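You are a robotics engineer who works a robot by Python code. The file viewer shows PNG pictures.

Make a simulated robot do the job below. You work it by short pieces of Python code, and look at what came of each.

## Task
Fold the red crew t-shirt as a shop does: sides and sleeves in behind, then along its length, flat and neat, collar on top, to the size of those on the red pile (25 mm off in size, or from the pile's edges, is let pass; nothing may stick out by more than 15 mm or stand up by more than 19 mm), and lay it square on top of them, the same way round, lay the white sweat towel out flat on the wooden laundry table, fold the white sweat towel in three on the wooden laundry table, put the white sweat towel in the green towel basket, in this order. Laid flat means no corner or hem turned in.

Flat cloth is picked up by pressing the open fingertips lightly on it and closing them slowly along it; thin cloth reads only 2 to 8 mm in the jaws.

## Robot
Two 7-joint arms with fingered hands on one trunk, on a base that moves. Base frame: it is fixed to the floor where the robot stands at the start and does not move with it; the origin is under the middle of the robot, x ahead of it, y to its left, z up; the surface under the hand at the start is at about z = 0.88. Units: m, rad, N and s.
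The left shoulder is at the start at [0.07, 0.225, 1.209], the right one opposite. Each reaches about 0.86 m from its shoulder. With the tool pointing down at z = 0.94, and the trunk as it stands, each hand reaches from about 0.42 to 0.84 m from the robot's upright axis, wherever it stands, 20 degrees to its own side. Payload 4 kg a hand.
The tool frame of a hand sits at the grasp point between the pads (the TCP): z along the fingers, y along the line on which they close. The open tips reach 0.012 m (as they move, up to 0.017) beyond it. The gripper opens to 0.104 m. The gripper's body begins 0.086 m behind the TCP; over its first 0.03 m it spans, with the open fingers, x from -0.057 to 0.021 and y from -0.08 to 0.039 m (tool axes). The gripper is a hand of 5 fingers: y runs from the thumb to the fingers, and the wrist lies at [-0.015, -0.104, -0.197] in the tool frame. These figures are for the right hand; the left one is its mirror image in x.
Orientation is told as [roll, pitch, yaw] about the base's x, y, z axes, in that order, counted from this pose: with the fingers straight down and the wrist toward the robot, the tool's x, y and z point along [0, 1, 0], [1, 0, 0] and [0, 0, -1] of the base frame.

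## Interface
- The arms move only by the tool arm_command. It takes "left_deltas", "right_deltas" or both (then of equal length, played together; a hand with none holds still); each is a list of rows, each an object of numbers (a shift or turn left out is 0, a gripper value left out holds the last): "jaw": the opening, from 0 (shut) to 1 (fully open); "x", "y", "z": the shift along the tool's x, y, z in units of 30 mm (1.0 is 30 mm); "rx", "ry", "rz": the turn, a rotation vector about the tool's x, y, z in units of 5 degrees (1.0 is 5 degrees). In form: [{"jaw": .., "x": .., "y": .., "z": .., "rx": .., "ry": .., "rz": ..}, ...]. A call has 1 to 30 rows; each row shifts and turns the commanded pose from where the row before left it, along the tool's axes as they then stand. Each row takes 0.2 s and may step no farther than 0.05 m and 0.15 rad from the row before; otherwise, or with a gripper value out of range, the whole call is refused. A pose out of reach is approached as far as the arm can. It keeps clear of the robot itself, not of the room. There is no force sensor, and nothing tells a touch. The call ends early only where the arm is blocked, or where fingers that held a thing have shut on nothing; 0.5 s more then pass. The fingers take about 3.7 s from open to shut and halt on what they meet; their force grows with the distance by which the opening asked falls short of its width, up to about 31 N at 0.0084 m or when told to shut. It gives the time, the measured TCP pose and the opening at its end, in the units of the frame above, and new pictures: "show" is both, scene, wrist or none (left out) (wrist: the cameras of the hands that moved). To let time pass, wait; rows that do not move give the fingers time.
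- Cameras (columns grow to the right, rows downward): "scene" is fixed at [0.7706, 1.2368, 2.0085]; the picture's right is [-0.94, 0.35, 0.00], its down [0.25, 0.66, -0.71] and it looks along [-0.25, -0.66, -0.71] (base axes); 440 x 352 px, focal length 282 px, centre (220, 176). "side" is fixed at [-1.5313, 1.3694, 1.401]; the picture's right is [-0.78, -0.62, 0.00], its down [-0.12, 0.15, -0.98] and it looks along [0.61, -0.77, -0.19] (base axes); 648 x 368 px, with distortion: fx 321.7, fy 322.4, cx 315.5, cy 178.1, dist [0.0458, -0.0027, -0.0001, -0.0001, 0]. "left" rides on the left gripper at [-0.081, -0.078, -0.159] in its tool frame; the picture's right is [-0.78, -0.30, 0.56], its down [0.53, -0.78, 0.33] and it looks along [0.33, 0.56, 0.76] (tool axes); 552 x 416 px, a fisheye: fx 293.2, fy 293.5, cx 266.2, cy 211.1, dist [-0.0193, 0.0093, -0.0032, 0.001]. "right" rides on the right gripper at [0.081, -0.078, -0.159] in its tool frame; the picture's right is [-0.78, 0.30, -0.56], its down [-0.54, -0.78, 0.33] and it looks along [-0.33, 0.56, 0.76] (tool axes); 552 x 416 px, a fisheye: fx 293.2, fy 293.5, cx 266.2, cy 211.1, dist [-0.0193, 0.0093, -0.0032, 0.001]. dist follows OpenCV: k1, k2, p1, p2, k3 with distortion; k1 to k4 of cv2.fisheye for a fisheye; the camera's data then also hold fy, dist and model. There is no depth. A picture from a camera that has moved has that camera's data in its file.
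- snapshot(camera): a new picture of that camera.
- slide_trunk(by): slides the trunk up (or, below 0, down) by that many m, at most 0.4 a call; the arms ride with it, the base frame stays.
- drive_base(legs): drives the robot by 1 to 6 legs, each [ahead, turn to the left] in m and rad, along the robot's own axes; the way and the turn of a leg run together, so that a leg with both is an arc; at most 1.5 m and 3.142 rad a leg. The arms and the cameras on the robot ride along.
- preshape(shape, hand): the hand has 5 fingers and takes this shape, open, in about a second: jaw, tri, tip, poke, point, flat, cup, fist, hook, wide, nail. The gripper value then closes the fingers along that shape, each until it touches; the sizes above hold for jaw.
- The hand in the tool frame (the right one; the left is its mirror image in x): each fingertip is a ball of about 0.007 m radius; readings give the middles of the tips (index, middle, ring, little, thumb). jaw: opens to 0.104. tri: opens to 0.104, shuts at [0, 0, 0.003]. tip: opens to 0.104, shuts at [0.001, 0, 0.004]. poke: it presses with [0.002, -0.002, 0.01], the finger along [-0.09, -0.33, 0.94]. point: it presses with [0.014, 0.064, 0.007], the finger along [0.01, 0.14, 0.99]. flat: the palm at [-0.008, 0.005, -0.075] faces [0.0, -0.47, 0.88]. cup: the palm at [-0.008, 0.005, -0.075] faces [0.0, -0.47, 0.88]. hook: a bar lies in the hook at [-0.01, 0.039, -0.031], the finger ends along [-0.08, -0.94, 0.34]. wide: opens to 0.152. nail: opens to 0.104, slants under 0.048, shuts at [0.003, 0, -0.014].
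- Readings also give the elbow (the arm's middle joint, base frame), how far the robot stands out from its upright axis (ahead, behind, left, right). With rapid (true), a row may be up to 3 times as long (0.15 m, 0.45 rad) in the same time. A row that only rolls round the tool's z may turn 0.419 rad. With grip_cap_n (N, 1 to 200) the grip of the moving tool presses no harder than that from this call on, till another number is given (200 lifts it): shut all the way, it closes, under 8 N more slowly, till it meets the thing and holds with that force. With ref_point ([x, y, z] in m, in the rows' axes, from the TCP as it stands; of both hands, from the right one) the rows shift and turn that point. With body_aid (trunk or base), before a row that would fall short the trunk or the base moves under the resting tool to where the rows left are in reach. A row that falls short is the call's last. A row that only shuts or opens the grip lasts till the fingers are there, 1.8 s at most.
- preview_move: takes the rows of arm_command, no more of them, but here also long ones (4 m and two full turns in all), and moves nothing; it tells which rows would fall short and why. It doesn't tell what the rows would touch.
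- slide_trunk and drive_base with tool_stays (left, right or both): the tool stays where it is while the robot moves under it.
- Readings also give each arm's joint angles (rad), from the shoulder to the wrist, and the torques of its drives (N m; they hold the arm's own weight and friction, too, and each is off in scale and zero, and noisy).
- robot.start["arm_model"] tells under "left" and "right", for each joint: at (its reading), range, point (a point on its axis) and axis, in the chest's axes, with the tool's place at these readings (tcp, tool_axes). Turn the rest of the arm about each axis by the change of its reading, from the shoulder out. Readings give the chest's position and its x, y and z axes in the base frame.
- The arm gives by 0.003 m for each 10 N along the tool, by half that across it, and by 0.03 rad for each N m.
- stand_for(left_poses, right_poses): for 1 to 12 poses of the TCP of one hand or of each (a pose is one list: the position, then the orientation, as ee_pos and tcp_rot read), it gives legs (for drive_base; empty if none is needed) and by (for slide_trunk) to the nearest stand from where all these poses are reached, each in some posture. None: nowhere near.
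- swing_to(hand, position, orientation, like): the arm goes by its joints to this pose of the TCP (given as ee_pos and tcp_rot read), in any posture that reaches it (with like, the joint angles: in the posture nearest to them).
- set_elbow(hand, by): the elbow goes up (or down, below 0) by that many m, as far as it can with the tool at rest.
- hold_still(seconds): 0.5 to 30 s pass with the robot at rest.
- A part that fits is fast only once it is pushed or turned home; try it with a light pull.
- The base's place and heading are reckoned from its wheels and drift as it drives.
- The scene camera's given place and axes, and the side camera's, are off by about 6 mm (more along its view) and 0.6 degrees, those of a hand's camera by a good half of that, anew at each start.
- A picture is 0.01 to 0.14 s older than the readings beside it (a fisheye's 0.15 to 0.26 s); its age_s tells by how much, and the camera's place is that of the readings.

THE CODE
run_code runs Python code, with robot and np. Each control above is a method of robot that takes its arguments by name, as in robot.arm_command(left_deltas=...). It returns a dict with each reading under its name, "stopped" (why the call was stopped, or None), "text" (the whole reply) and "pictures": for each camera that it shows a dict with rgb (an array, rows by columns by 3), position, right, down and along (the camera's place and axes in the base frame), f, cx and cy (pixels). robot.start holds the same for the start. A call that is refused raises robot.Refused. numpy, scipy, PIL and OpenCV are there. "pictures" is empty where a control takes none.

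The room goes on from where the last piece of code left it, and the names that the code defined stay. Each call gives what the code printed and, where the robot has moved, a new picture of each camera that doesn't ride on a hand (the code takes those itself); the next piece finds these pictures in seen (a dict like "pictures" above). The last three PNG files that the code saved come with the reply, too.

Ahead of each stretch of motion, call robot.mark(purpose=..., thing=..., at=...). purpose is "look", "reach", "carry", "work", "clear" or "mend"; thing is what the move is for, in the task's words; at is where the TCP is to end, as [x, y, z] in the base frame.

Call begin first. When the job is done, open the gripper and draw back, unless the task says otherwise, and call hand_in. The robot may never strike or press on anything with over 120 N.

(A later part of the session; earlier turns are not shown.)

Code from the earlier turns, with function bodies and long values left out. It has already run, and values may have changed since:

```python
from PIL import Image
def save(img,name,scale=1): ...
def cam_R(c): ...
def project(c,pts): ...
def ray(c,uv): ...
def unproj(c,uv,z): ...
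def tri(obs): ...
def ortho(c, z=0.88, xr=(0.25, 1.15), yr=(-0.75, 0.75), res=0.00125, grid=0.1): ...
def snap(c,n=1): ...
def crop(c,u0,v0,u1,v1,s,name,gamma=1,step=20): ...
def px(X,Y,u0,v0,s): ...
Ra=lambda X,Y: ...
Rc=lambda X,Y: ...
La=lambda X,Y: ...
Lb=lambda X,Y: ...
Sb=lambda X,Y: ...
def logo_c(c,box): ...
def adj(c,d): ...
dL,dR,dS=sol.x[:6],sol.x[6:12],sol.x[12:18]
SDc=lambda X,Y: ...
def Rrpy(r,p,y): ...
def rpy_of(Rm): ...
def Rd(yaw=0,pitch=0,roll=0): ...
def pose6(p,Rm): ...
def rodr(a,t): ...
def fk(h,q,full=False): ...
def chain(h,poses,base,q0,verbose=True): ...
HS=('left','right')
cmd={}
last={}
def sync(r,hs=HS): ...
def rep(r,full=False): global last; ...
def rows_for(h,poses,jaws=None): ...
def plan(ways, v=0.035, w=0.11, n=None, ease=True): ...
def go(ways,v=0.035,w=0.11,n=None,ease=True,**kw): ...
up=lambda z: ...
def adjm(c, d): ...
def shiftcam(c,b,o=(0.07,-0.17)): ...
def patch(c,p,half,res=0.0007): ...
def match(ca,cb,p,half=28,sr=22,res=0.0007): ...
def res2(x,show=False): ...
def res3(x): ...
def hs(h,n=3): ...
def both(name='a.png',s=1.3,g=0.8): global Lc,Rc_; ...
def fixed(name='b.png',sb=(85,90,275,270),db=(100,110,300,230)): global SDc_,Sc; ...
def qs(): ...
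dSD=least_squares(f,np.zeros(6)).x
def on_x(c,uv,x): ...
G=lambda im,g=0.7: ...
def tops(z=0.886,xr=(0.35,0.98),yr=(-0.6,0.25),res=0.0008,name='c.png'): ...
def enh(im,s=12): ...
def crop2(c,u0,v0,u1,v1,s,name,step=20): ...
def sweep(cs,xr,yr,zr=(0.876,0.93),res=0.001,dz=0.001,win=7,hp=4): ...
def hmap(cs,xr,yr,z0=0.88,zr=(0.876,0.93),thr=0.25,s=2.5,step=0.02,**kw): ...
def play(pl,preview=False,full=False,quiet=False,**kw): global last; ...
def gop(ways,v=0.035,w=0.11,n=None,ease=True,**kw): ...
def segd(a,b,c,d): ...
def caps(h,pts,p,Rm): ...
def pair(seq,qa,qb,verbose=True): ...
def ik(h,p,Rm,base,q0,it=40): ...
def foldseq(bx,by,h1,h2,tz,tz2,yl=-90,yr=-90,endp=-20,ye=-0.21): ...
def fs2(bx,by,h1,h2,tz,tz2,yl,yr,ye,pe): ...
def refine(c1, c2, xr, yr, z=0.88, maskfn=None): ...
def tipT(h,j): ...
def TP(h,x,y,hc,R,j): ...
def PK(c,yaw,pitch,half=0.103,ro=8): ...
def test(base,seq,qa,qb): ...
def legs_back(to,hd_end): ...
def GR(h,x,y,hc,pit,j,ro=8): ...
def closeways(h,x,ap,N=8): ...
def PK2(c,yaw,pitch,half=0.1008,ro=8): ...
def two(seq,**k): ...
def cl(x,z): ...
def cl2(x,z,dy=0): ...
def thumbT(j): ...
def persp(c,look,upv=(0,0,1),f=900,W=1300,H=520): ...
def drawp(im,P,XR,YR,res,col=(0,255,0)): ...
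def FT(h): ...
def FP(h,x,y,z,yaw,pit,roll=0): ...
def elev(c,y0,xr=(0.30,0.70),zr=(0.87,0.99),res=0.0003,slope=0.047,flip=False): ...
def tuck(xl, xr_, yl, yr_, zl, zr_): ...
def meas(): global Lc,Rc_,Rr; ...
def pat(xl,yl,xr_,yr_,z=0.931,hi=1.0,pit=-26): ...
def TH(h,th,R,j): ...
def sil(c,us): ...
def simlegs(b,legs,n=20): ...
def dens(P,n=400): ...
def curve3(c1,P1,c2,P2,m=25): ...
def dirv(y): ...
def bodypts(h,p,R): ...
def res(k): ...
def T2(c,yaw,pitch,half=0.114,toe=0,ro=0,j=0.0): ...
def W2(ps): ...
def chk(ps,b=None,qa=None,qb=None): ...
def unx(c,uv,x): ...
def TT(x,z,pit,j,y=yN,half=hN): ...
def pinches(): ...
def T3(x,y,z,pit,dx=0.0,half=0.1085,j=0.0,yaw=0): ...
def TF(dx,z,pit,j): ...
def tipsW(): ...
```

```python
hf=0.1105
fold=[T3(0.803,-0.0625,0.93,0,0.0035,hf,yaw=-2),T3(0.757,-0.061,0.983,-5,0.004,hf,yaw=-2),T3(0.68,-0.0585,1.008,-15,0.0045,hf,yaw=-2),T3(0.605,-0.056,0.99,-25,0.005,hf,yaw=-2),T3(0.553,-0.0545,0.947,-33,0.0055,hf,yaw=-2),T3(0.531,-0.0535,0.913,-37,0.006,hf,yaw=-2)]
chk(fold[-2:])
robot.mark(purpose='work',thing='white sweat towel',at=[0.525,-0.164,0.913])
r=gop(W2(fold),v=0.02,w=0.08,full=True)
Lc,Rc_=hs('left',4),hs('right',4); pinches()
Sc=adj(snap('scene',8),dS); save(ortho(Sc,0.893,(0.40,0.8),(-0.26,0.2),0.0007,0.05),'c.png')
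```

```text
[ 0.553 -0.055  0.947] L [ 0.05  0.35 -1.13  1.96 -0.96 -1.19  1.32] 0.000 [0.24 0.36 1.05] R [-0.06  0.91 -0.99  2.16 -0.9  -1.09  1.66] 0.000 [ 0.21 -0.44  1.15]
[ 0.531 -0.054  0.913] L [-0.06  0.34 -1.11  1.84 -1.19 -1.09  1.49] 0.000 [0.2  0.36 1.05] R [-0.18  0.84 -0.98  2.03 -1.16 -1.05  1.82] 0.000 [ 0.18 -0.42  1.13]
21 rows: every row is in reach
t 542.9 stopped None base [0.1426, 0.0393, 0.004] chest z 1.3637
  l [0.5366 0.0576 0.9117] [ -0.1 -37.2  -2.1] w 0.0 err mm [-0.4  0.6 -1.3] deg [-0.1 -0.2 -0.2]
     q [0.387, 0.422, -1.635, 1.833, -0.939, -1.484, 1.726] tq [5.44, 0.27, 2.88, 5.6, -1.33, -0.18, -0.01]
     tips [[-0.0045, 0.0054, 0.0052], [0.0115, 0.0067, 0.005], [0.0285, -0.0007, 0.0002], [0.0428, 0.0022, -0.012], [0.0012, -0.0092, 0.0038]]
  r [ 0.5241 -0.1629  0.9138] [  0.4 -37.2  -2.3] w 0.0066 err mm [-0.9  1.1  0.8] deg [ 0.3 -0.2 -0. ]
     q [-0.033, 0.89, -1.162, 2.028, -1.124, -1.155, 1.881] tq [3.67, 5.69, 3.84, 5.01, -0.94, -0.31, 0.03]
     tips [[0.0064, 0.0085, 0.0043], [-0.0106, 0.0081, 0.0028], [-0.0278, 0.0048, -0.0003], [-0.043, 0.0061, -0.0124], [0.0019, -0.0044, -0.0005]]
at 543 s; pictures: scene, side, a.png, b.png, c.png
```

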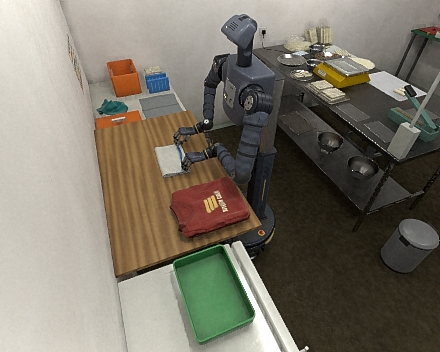

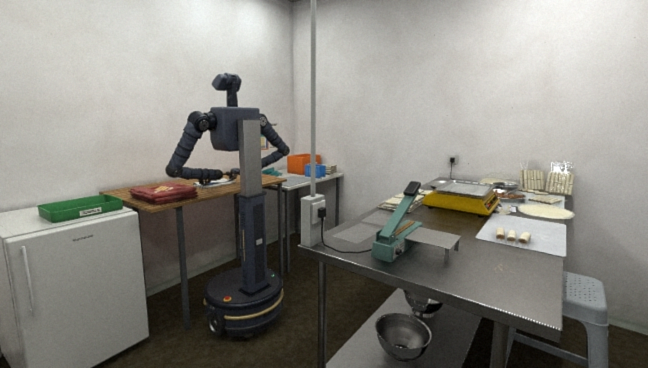

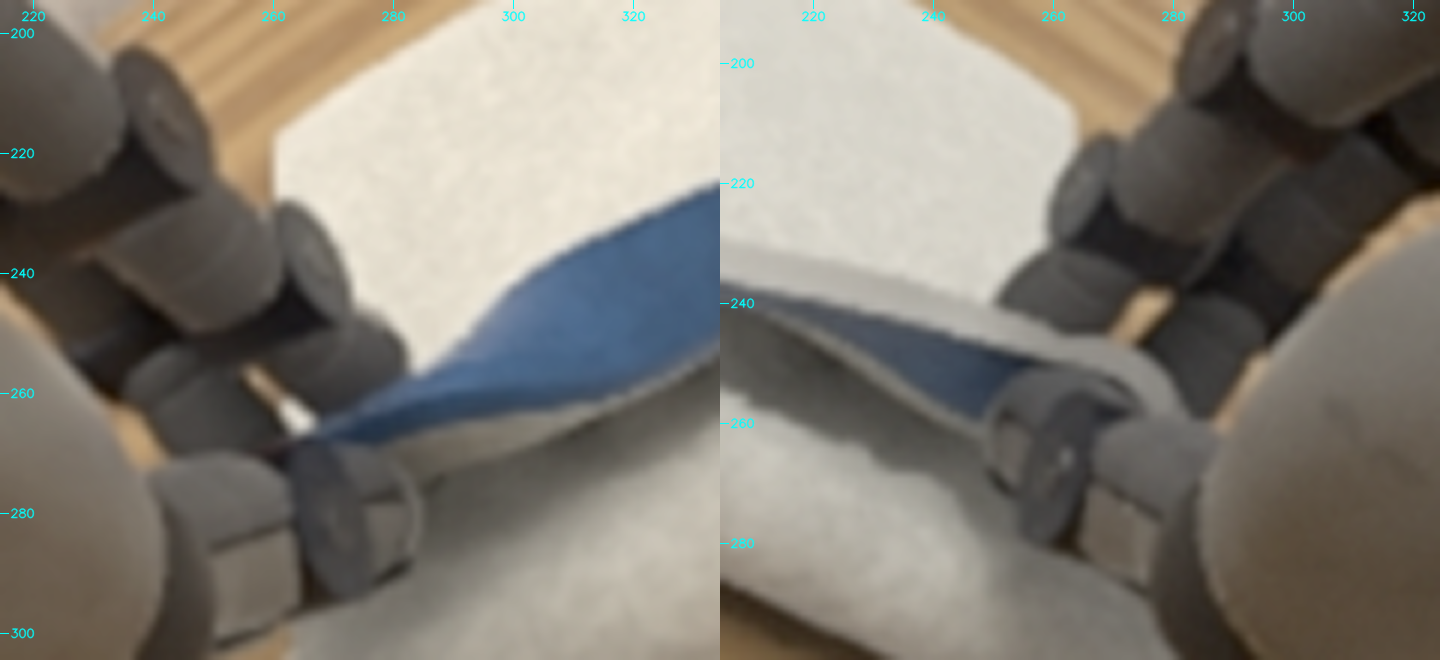

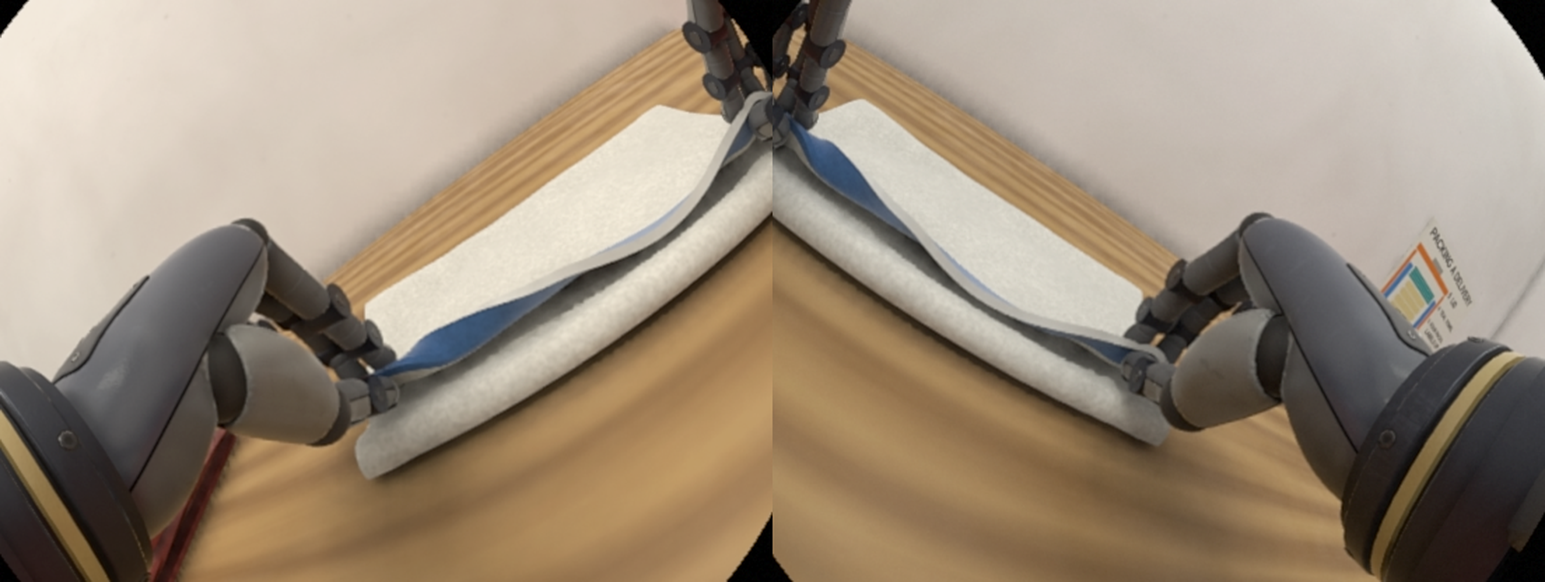

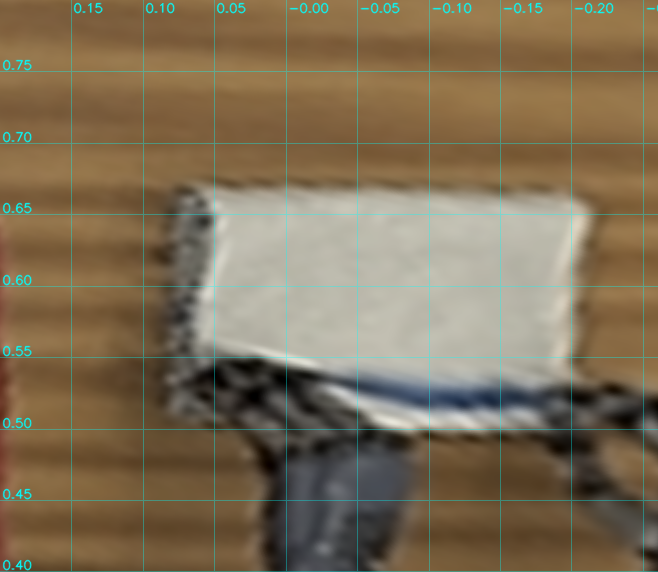

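```python
tops(0.893,(0.44,0.75),(-0.24,0.13),0.0004)
for nm,c,uv in [('Lbottom',Lc,(268,341)),('Ltop',Lc,(256,315)),('Rbottom',Rc_,(275,318)),('Rtop',Rc_,(283,303))]: print(nm,[unproj(c,uv,z).round(4) for z in (0.885,0.892,0.90)])
print(tri([(Lc,(261,216)),(Rc_,(64,71))]),tri([(Lc,(470,75)),(Rc_,(263,207))]))
crop(Lc,230,60,552,350,3.2,'a.png',1.0); crop(Rc_,0,60,322,350,3.2,'b.png',1.0)
```

```text
Lbottom [array([[0.5001, 0.0739, 0.885 ]]), array([[0.4919, 0.0677, 0.892 ]]), array([[0.4825, 0.0605, 0.9   ]])]
Ltop [array([[0.5321, 0.0876, 0.885 ]]), array([[0.5217, 0.0804, 0.892 ]]), array([[0.5098, 0.0722, 0.9   ]])]
Rbottom [array([[ 0.5056, -0.1925,  0.885 ]]), array([[ 0.4962, -0.1848,  0.892 ]]), array([[ 0.4855, -0.1761,  0.9   ]])]
Rtop [array([[ 0.5282, -0.2052,  0.885 ]]), array([[ 0.5174, -0.1967,  0.892 ]]), array([[ 0.5049, -0.187 ,  0.9   ]])]
(array([0.65671829, 0.0800284 , 0.90604338]), [array([-0., -0.]), array([-0.,  0.])]) (array([ 0.64754362, -0.18699499,  0.90393374]), [array([-0.8, -1.3]), array([-0.9,  1.1])])
at 543 s; pictures: c.png, a.png, b.png
```

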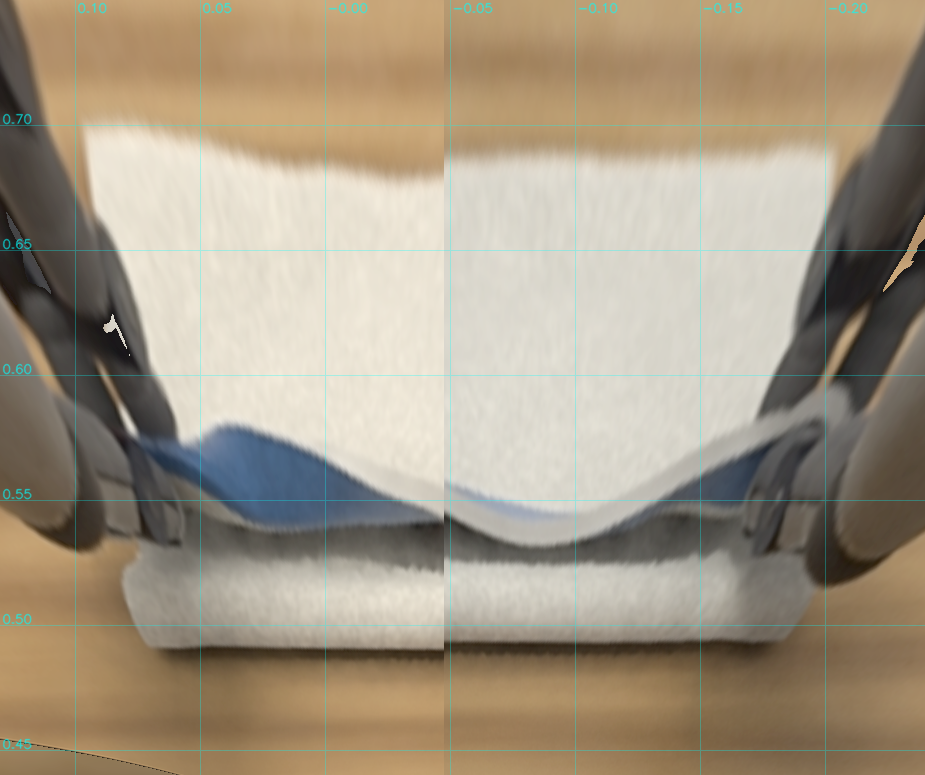

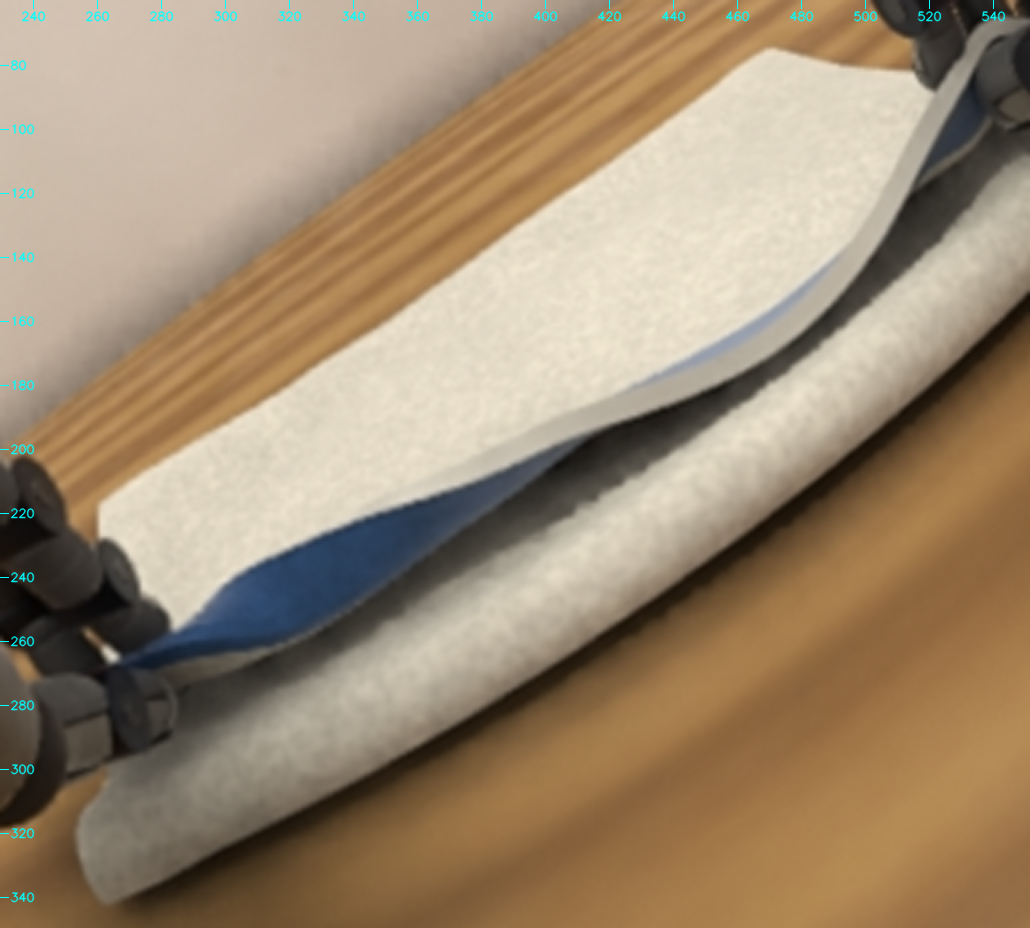

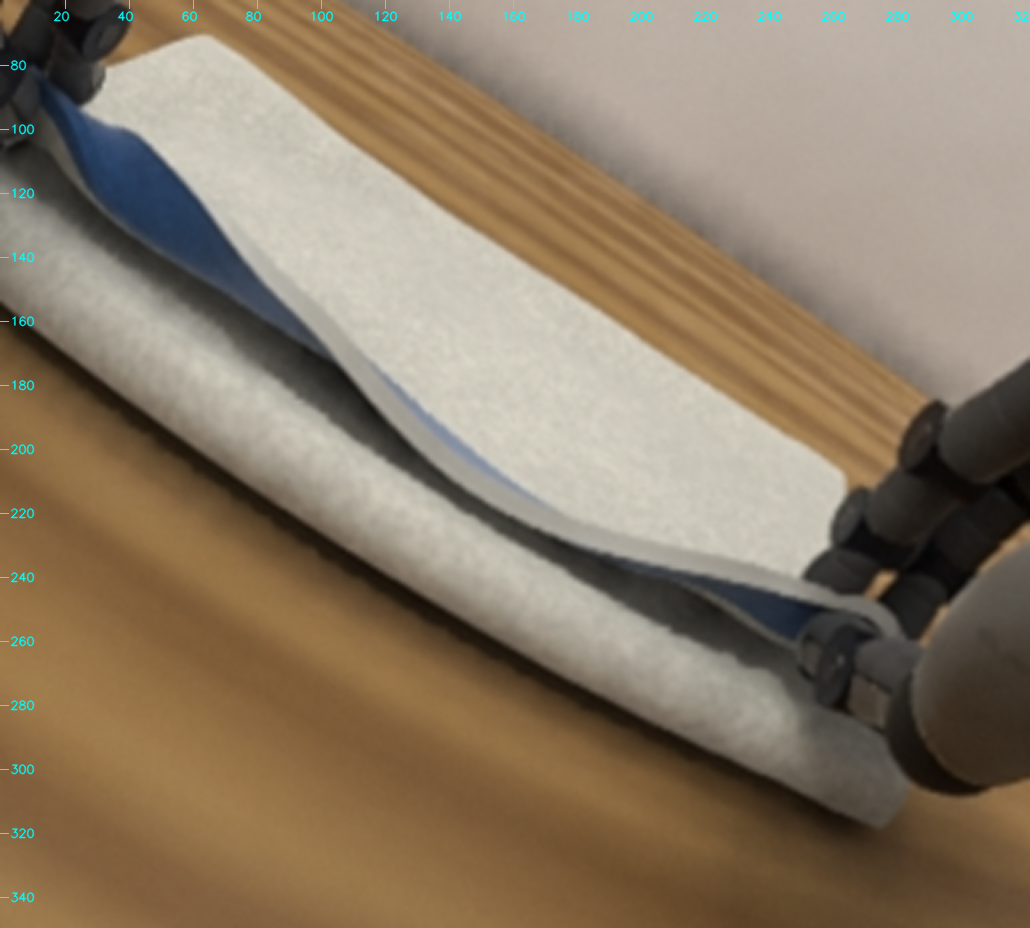

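```python
ways={h:[(cmd[h][0]+np.array([d,0,0.0]),cmd[h][1],0.0)] for h,d in (('left',-0.013),('right',-0.005))}
r=go(ways,n=2,ease=False)
robot.mark(purpose='clear',thing='white sweat towel',at=[0.50,-0.164,0.97])
ways={}
for h in HS:
    p,R=cmd[h]; th=p+R@thumbT(0); ways[h]=[TH(h,th+[-0.002,0,0.001],R,0.45)]
r=go(ways,n=6,ease=False)
ways={}
for h in HS:
    p,R=cmd[h]; th=p+R@thumbT(0.45)
    ways[h]=[TH(h,th+[-0.034,0,0.003],Rd(-1,-35,0),0.5),TH(h,th+[-0.048,0,0.035],Rd(0,-28,0),0.5)]
r=gop(ways,v=0.014,w=0.06,full=True)
Lc,Rc_=hs('left',4),hs('right',4); both('b.png',1.4); tops(0.897,(0.44,0.75),(-0.24,0.13),0.0004)
Sc=adj(snap('scene',8),dS); save(ortho(Sc,0.895,(0.40,0.8),(-0.26,0.2),0.0007,0.05),'a.png')
```

```text
t 543.8 stopped None base [0.1425, 0.0393, 0.004] chest z 1.3635
  l [0.523  0.0579 0.9117] [ -0.1 -37.1  -2.2] w 0.0 err mm [-1.   0.9 -1.3] deg [-0.1 -0.1 -0.2]
  r [ 0.5192 -0.1634  0.9133] [  0.4 -37.2  -2.2] w 0.0066 err mm [-0.8  0.6  0.3] deg [ 0.3 -0.2  0.1]
t 545.5 stopped None base [0.1426, 0.0393, 0.004] chest z 1.3641
  l [0.5405 0.0569 0.9267] [ -0.1 -37.1  -2.2] w 0.0445 err mm [-0.2  0.6 -1.4] deg [-0.1 -0.1 -0.2]
  r [ 0.5365 -0.1641  0.9279] [  0.3 -37.1  -2.2] w 0.0456 err mm [-0.2  0.6 -0.2] deg [ 0.2 -0.1 -0. ]
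7 rows: every row is in reach
t 547.3 stopped None base [0.1426, 0.0393, 0.004] chest z 1.3633
  l [0.4972 0.058  0.9592] [ -0.2 -28.   -0.3] w 0.0515 err mm [-0.7  0.8 -1.1] deg [-0.2 -0.  -0.4]
     q [0.363, 0.429, -1.587, 2.103, -0.782, -1.644, 1.508] tq [5.27, -0.2, 3.21, 5.98, -1.32, -0.03, -0.06]
     tips [[-0.0066, 0.0327, 0.0036], [0.0107, 0.0331, 0.0043], [0.0283, 0.0341, 0.0], [0.0431, 0.0352, -0.0117], [0.0003, -0.0346, 0.0035]]
  r [ 0.493  -0.1633  0.9605] [  0.2 -28.2  -0.2] w 0.0507 err mm [-0.9  0.5  0.2] deg [ 0.2 -0.2 -0.1]
     q [-0.04, 1.035, -1.148, 2.314, -0.866, -1.196, 1.679] tq [2.8, 6.75, 3.95, 5.43, -1.08, -0.1, 0.0]
     tips [[0.0064, 0.0336, 0.0037], [-0.0108, 0.0332, 0.0044], [-0.0278, 0.0333, 0.0003], [-0.0429, 0.0352, -0.0122], [-0.0002, -0.0331, 0.0021]]
at 547 s; pictures: scene, side, b.png, c.png, a.png
```

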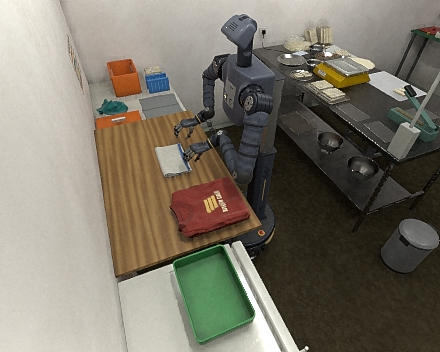

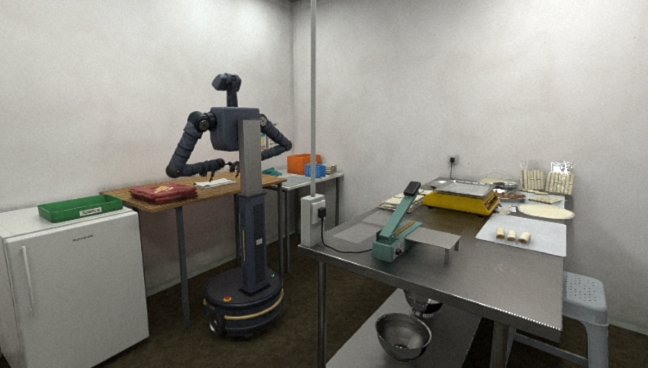

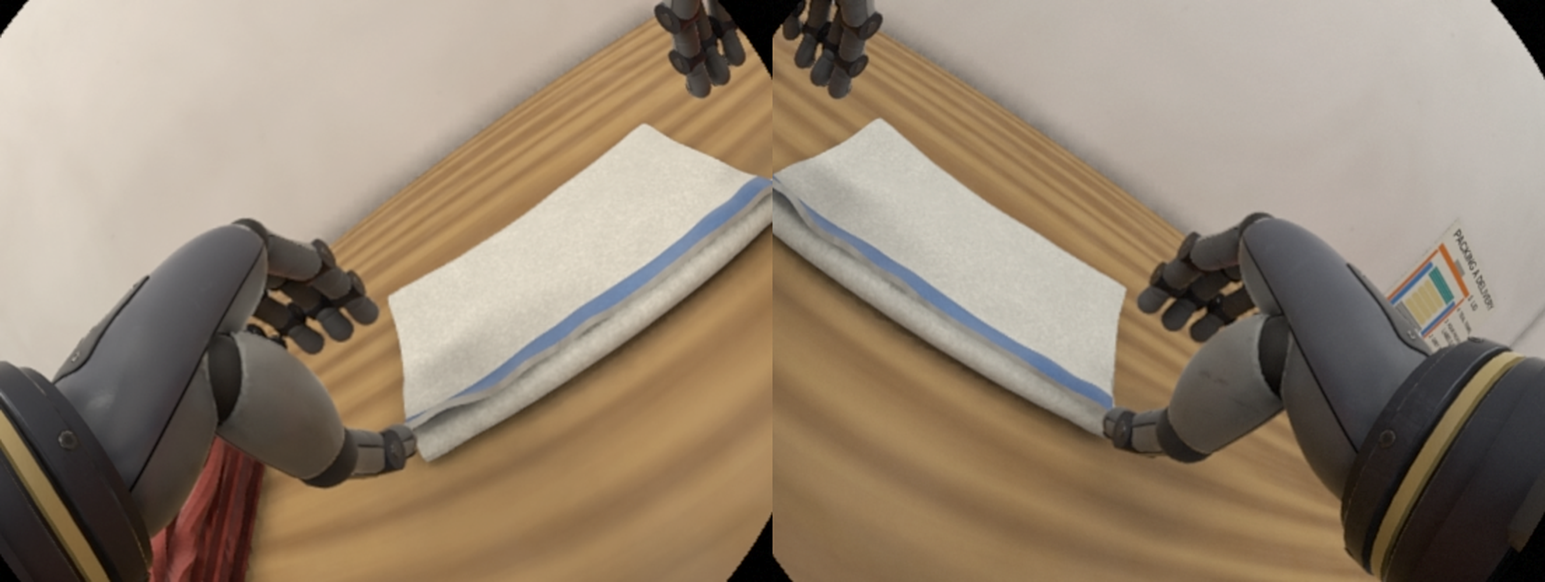

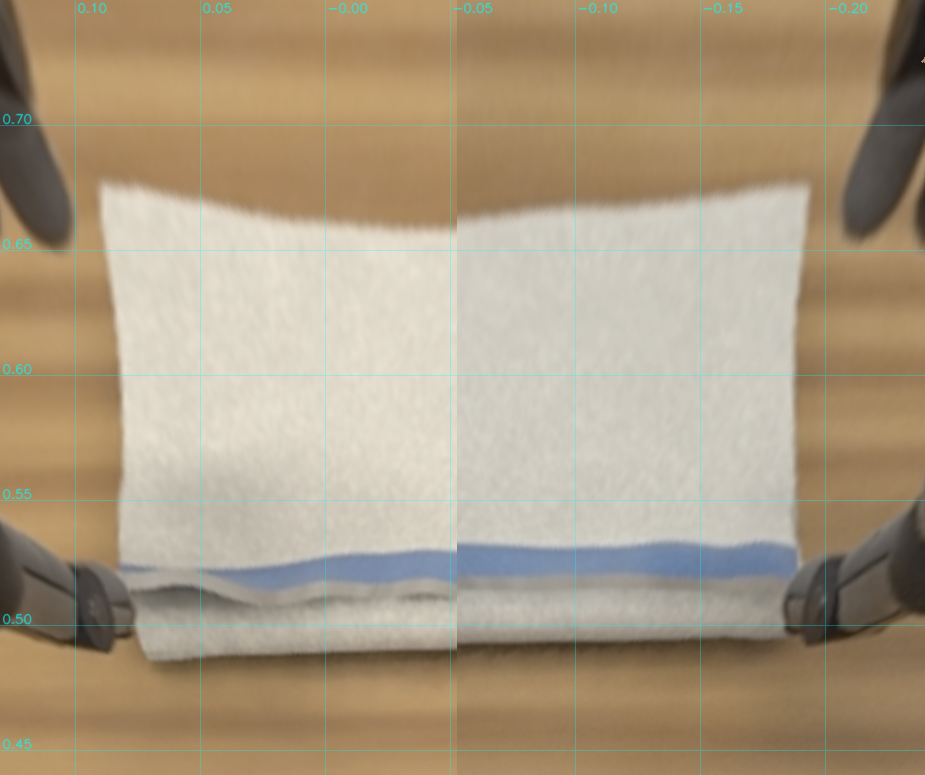

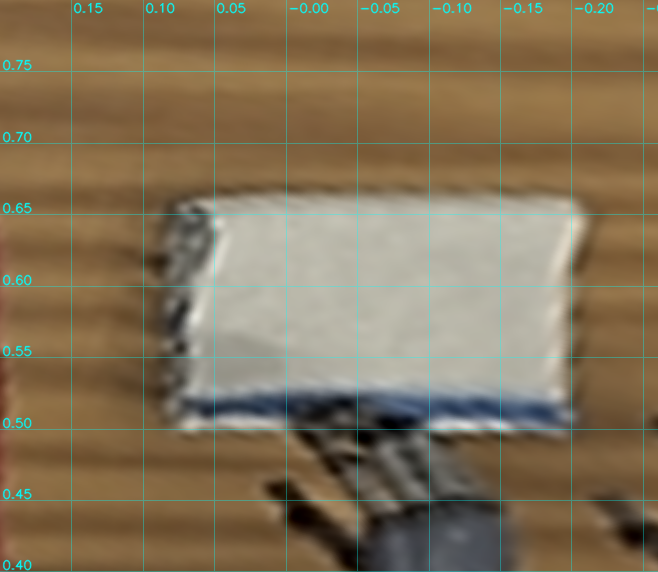

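```python
Lc,Rc_=hs('left',8),hs('right',8)
crop(Lc,260,70,552,345,3.4,'a.png',1.2); a=np.array(Image.open('a.png'))
crop(Sc,148,138,198,185,19.9,'a.png',1.0); b=np.array(Image.open('a.png')); n=min(len(a),len(b)); save(np.hstack([a[:n],b[:n]]),'a.png')
crop(Rc_,0,70,292,345,3.4,'b.png',1.2)
save(hmap([Lc,Rc_],(0.47,0.69),(-0.21,0.11),zr=(0.876,0.925),thr=0.15,s=3.4,step=0.02,win=7),'c.png')
```

```text
at 547 s; pictures: a.png, b.png, c.png
```

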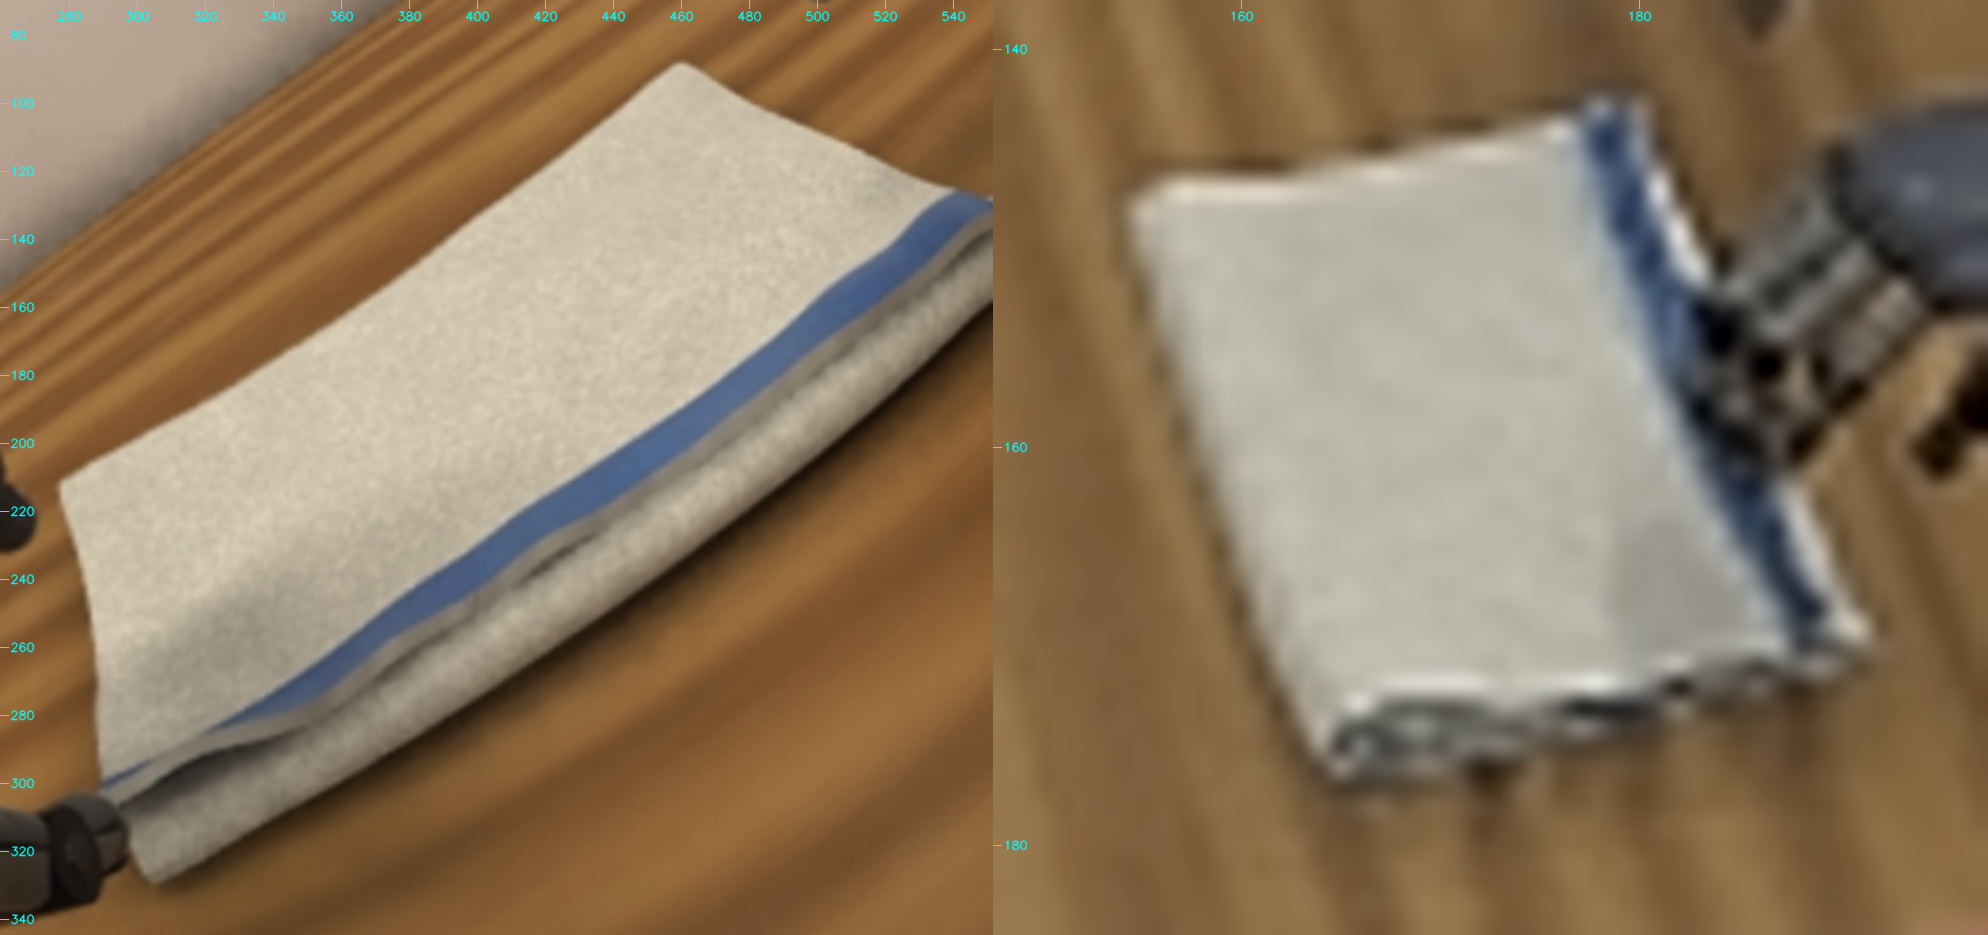

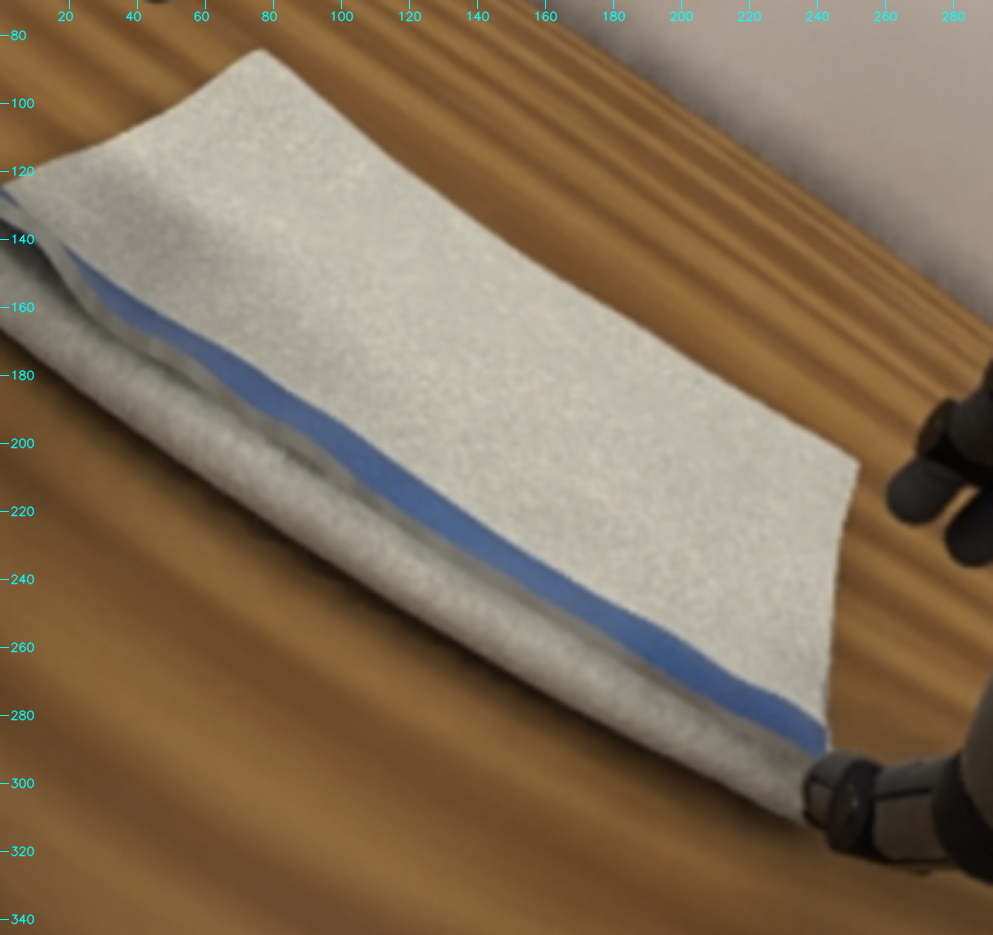

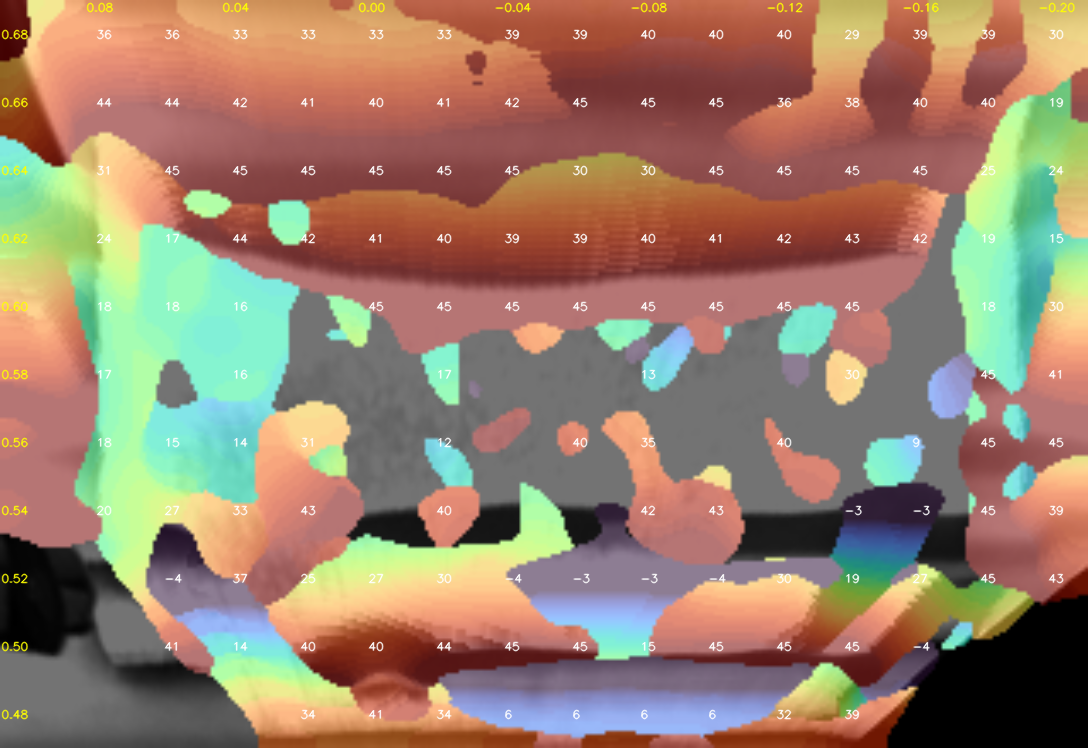

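```python
Sc=adj(snap('scene',10),dS); SD=adj(snap('side',10),dSD)
crop(Sc,160,232,270,352,8,'a.png',0.8); crop(SD,25,180,145,240,11,'b.png',0.8)
```

```text
at 547 s; pictures: a.png, b.png
```

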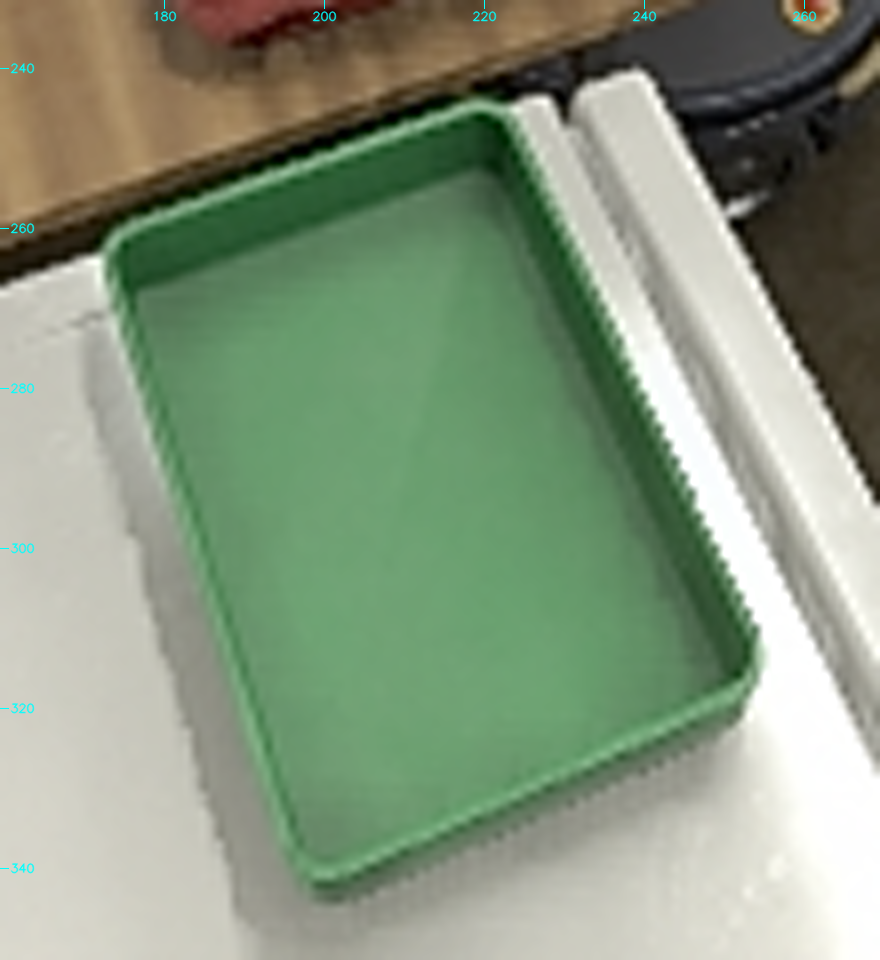

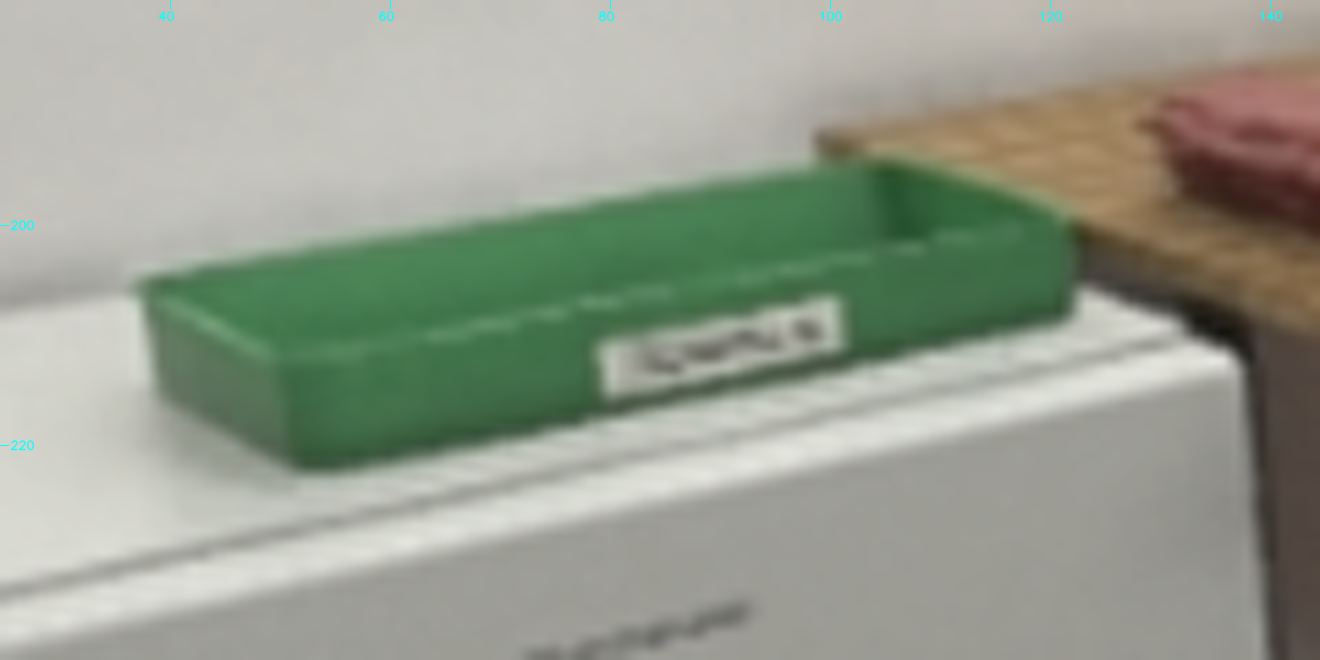

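```python
for a,b in [((173.5,261),(104.5,194.3)),((221.5,244.5),(122,199.7)),((253.5,315),(50.5,212)),((198.5,341),(37.8,205.7))]: print(tri([(Sc,a),(SD,b)]))
print('bottom',tri([(Sc,(251,321)),(SD,(53,222.3))]))
for z in (0.82,0.83,0.84): print(z,[unproj(Sc,uv,z).round(3) for uv in [(176,268),(220.5,252),(252,321),(200.5,344)]])
print('fridge corner',tri([(Sc,(240,240)),(SD,(137.3,212))]))
im=ortho(Sc,0.895,(0.35,1.0),(0.45,1.1),0.0007,0.05); save(im,'a.png')
# registration: table landmarks seen by the hand cameras now
save(ortho(Rc_,0.88,(0.6,1.05),(-0.65,0.65),0.001,0.05),'b.png')
save(ortho(Sc,0.88,(0.6,1.05),(-0.65,0.65),0.001,0.05),'c.png')
```

```text
(array([0.73871293, 0.61337417, 0.91406544]), [array([0.1, 0.7]), array([ 0.4, -0.3])])
(array([0.51803861, 0.60537166, 0.91118318]), [array([-0. , -0.1]), array([-0.1,  0.1])])
(array([0.51546521, 0.92902921, 0.91678922]), [array([0. , 0.1]), array([ 0.1, -0.1])])
(array([0.73049708, 0.93392135, 0.91184923]), [array([-0.2, -1. ]), array([-0.7,  0.3])])
bottom (array([0.52038723, 0.92685816, 0.85976771]), [array([-0.1, -0.5]), array([-0.4,  0.2])])
0.82 [array([[0.734, 0.594, 0.82 ]]), array([[0.517, 0.59 , 0.82 ]]), array([[0.509, 0.919, 0.82 ]]), array([[0.724, 0.924, 0.82 ]])]
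0.83 [array([[0.734, 0.599, 0.83 ]]), array([[0.519, 0.595, 0.83 ]]), array([[0.511, 0.922, 0.83 ]]), array([[0.724, 0.927, 0.83 ]])]
0.84 [array([[0.734, 0.605, 0.84 ]]), array([[0.521, 0.6  , 0.84 ]]), array([[0.513, 0.925, 0.84 ]]), array([[0.725, 0.929, 0.84 ]])]
fridge corner (array([0.41154022, 0.57512462, 0.84738842]), [array([-0.1, -0.5]), array([-0.4,  0.3])])
at 547 s; pictures: a.png, b.png, c.png
```

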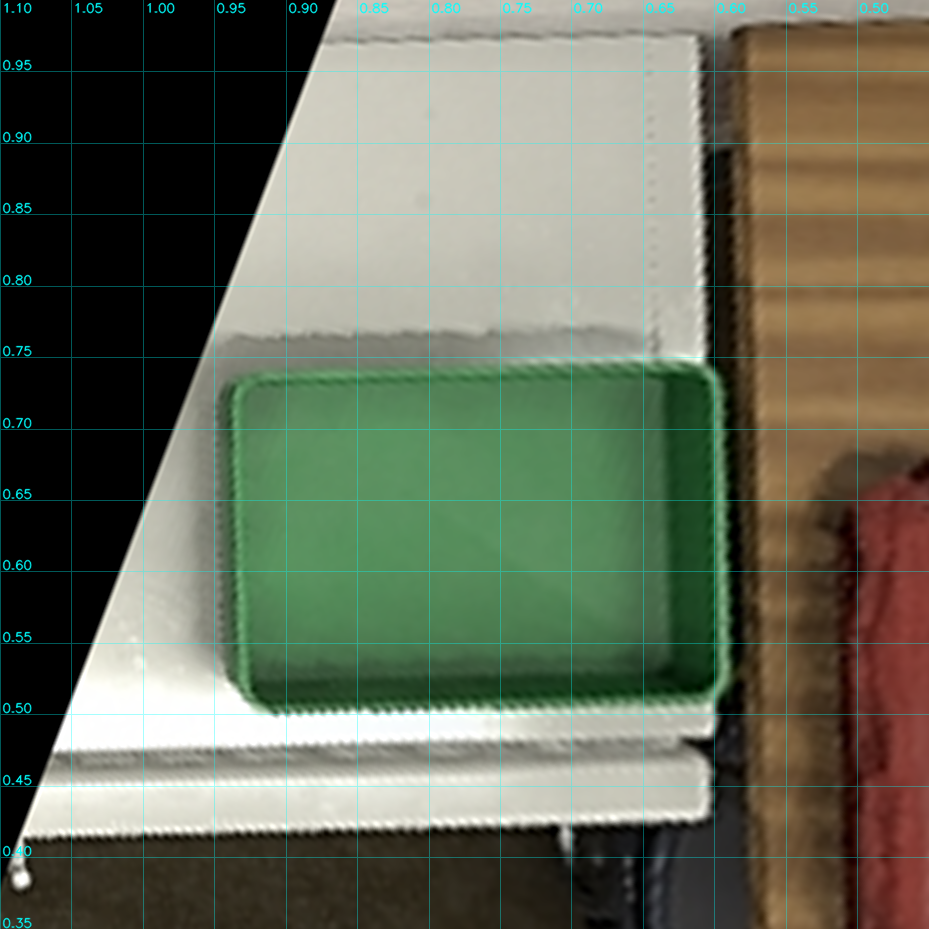

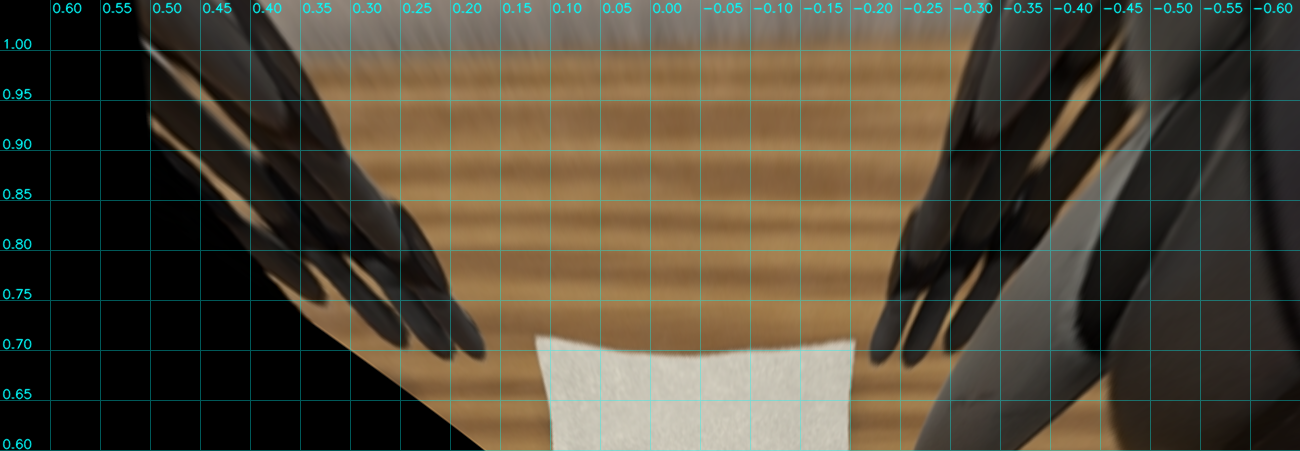

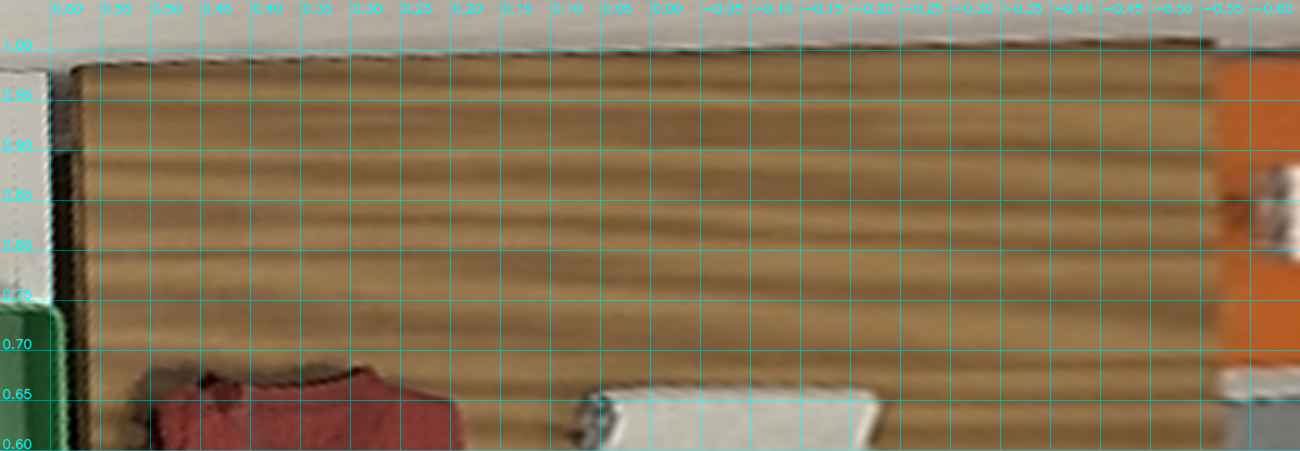

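```python
def MT(h,x,y,z,R,j):
    s=1 if h=='right' else -1
    return (np.array([x,y,z])-R@np.array([-0.011*s,0.007+0.052*j,0.004]),R,j)
def PR(z,pit,j=0.42): return (MT('left',0.646,0.064,z,Rd(-5,pit,0),j),MT('right',0.650,-0.172,z,Rd(5,pit,0),j))
ps=[PR(0.965,2),PR(0.925,8),PR(0.8965,8)]
robot.mark(purpose='work',thing='white sweat towel',at=ps[-1][1][0].round(3).tolist())
r=gop(W2(ps),v=0.022,w=0.09,full=True); tipsW()
both('b.png',1.4)
```

```text
11 rows: every row is in reach
t 549.9 stopped None base [0.1426, 0.0393, 0.004] chest z 1.3638
  l [0.6172 0.0554 0.9051] [ 0.   7.7 -5.3] w 0.0437 err mm [ 0.1 -0.1  0.6] deg [-0.  -0.3 -0.3]
     q [0.634, 0.333, -1.201, 1.688, 0.255, -1.381, 1.093] tq [9.04, 0.41, 4.67, 3.81, -0.59, 0.01, -0.1]
     tips [[-0.0059, 0.0273, 0.004], [0.0118, 0.028, 0.0044], [0.0282, 0.0284, 0.0005], [0.0425, 0.0322, -0.012], [-0.0005, -0.0296, 0.0025]]
  r [ 0.621  -0.163   0.9058] [0.3 7.7 4.8] w 0.0441 err mm [-0.1  0.5  1.3] deg [ 0.3 -0.3 -0.2]
     q [0.569, 0.833, -1.096, 1.852, 0.471, -1.101, 0.953] tq [9.61, 4.06, 5.51, 3.36, -0.36, 0.31, 0.03]
     tips [[0.0059, 0.0288, 0.004], [-0.0103, 0.0292, 0.0041], [-0.028, 0.0287, -0.0003], [-0.0438, 0.0311, -0.0124], [0.0002, -0.0296, 0.0026]]
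left [[0.6431, 0.0471, 0.8975], [0.6453, 0.0646, 0.897], [0.5876, 0.0577, 0.9066]]
right [[0.6484, -0.1548, 0.898], [0.6501, -0.1709, 0.8978], [0.5914, -0.1653, 0.9072]]
at 550 s; pictures: scene, side, b.png
```

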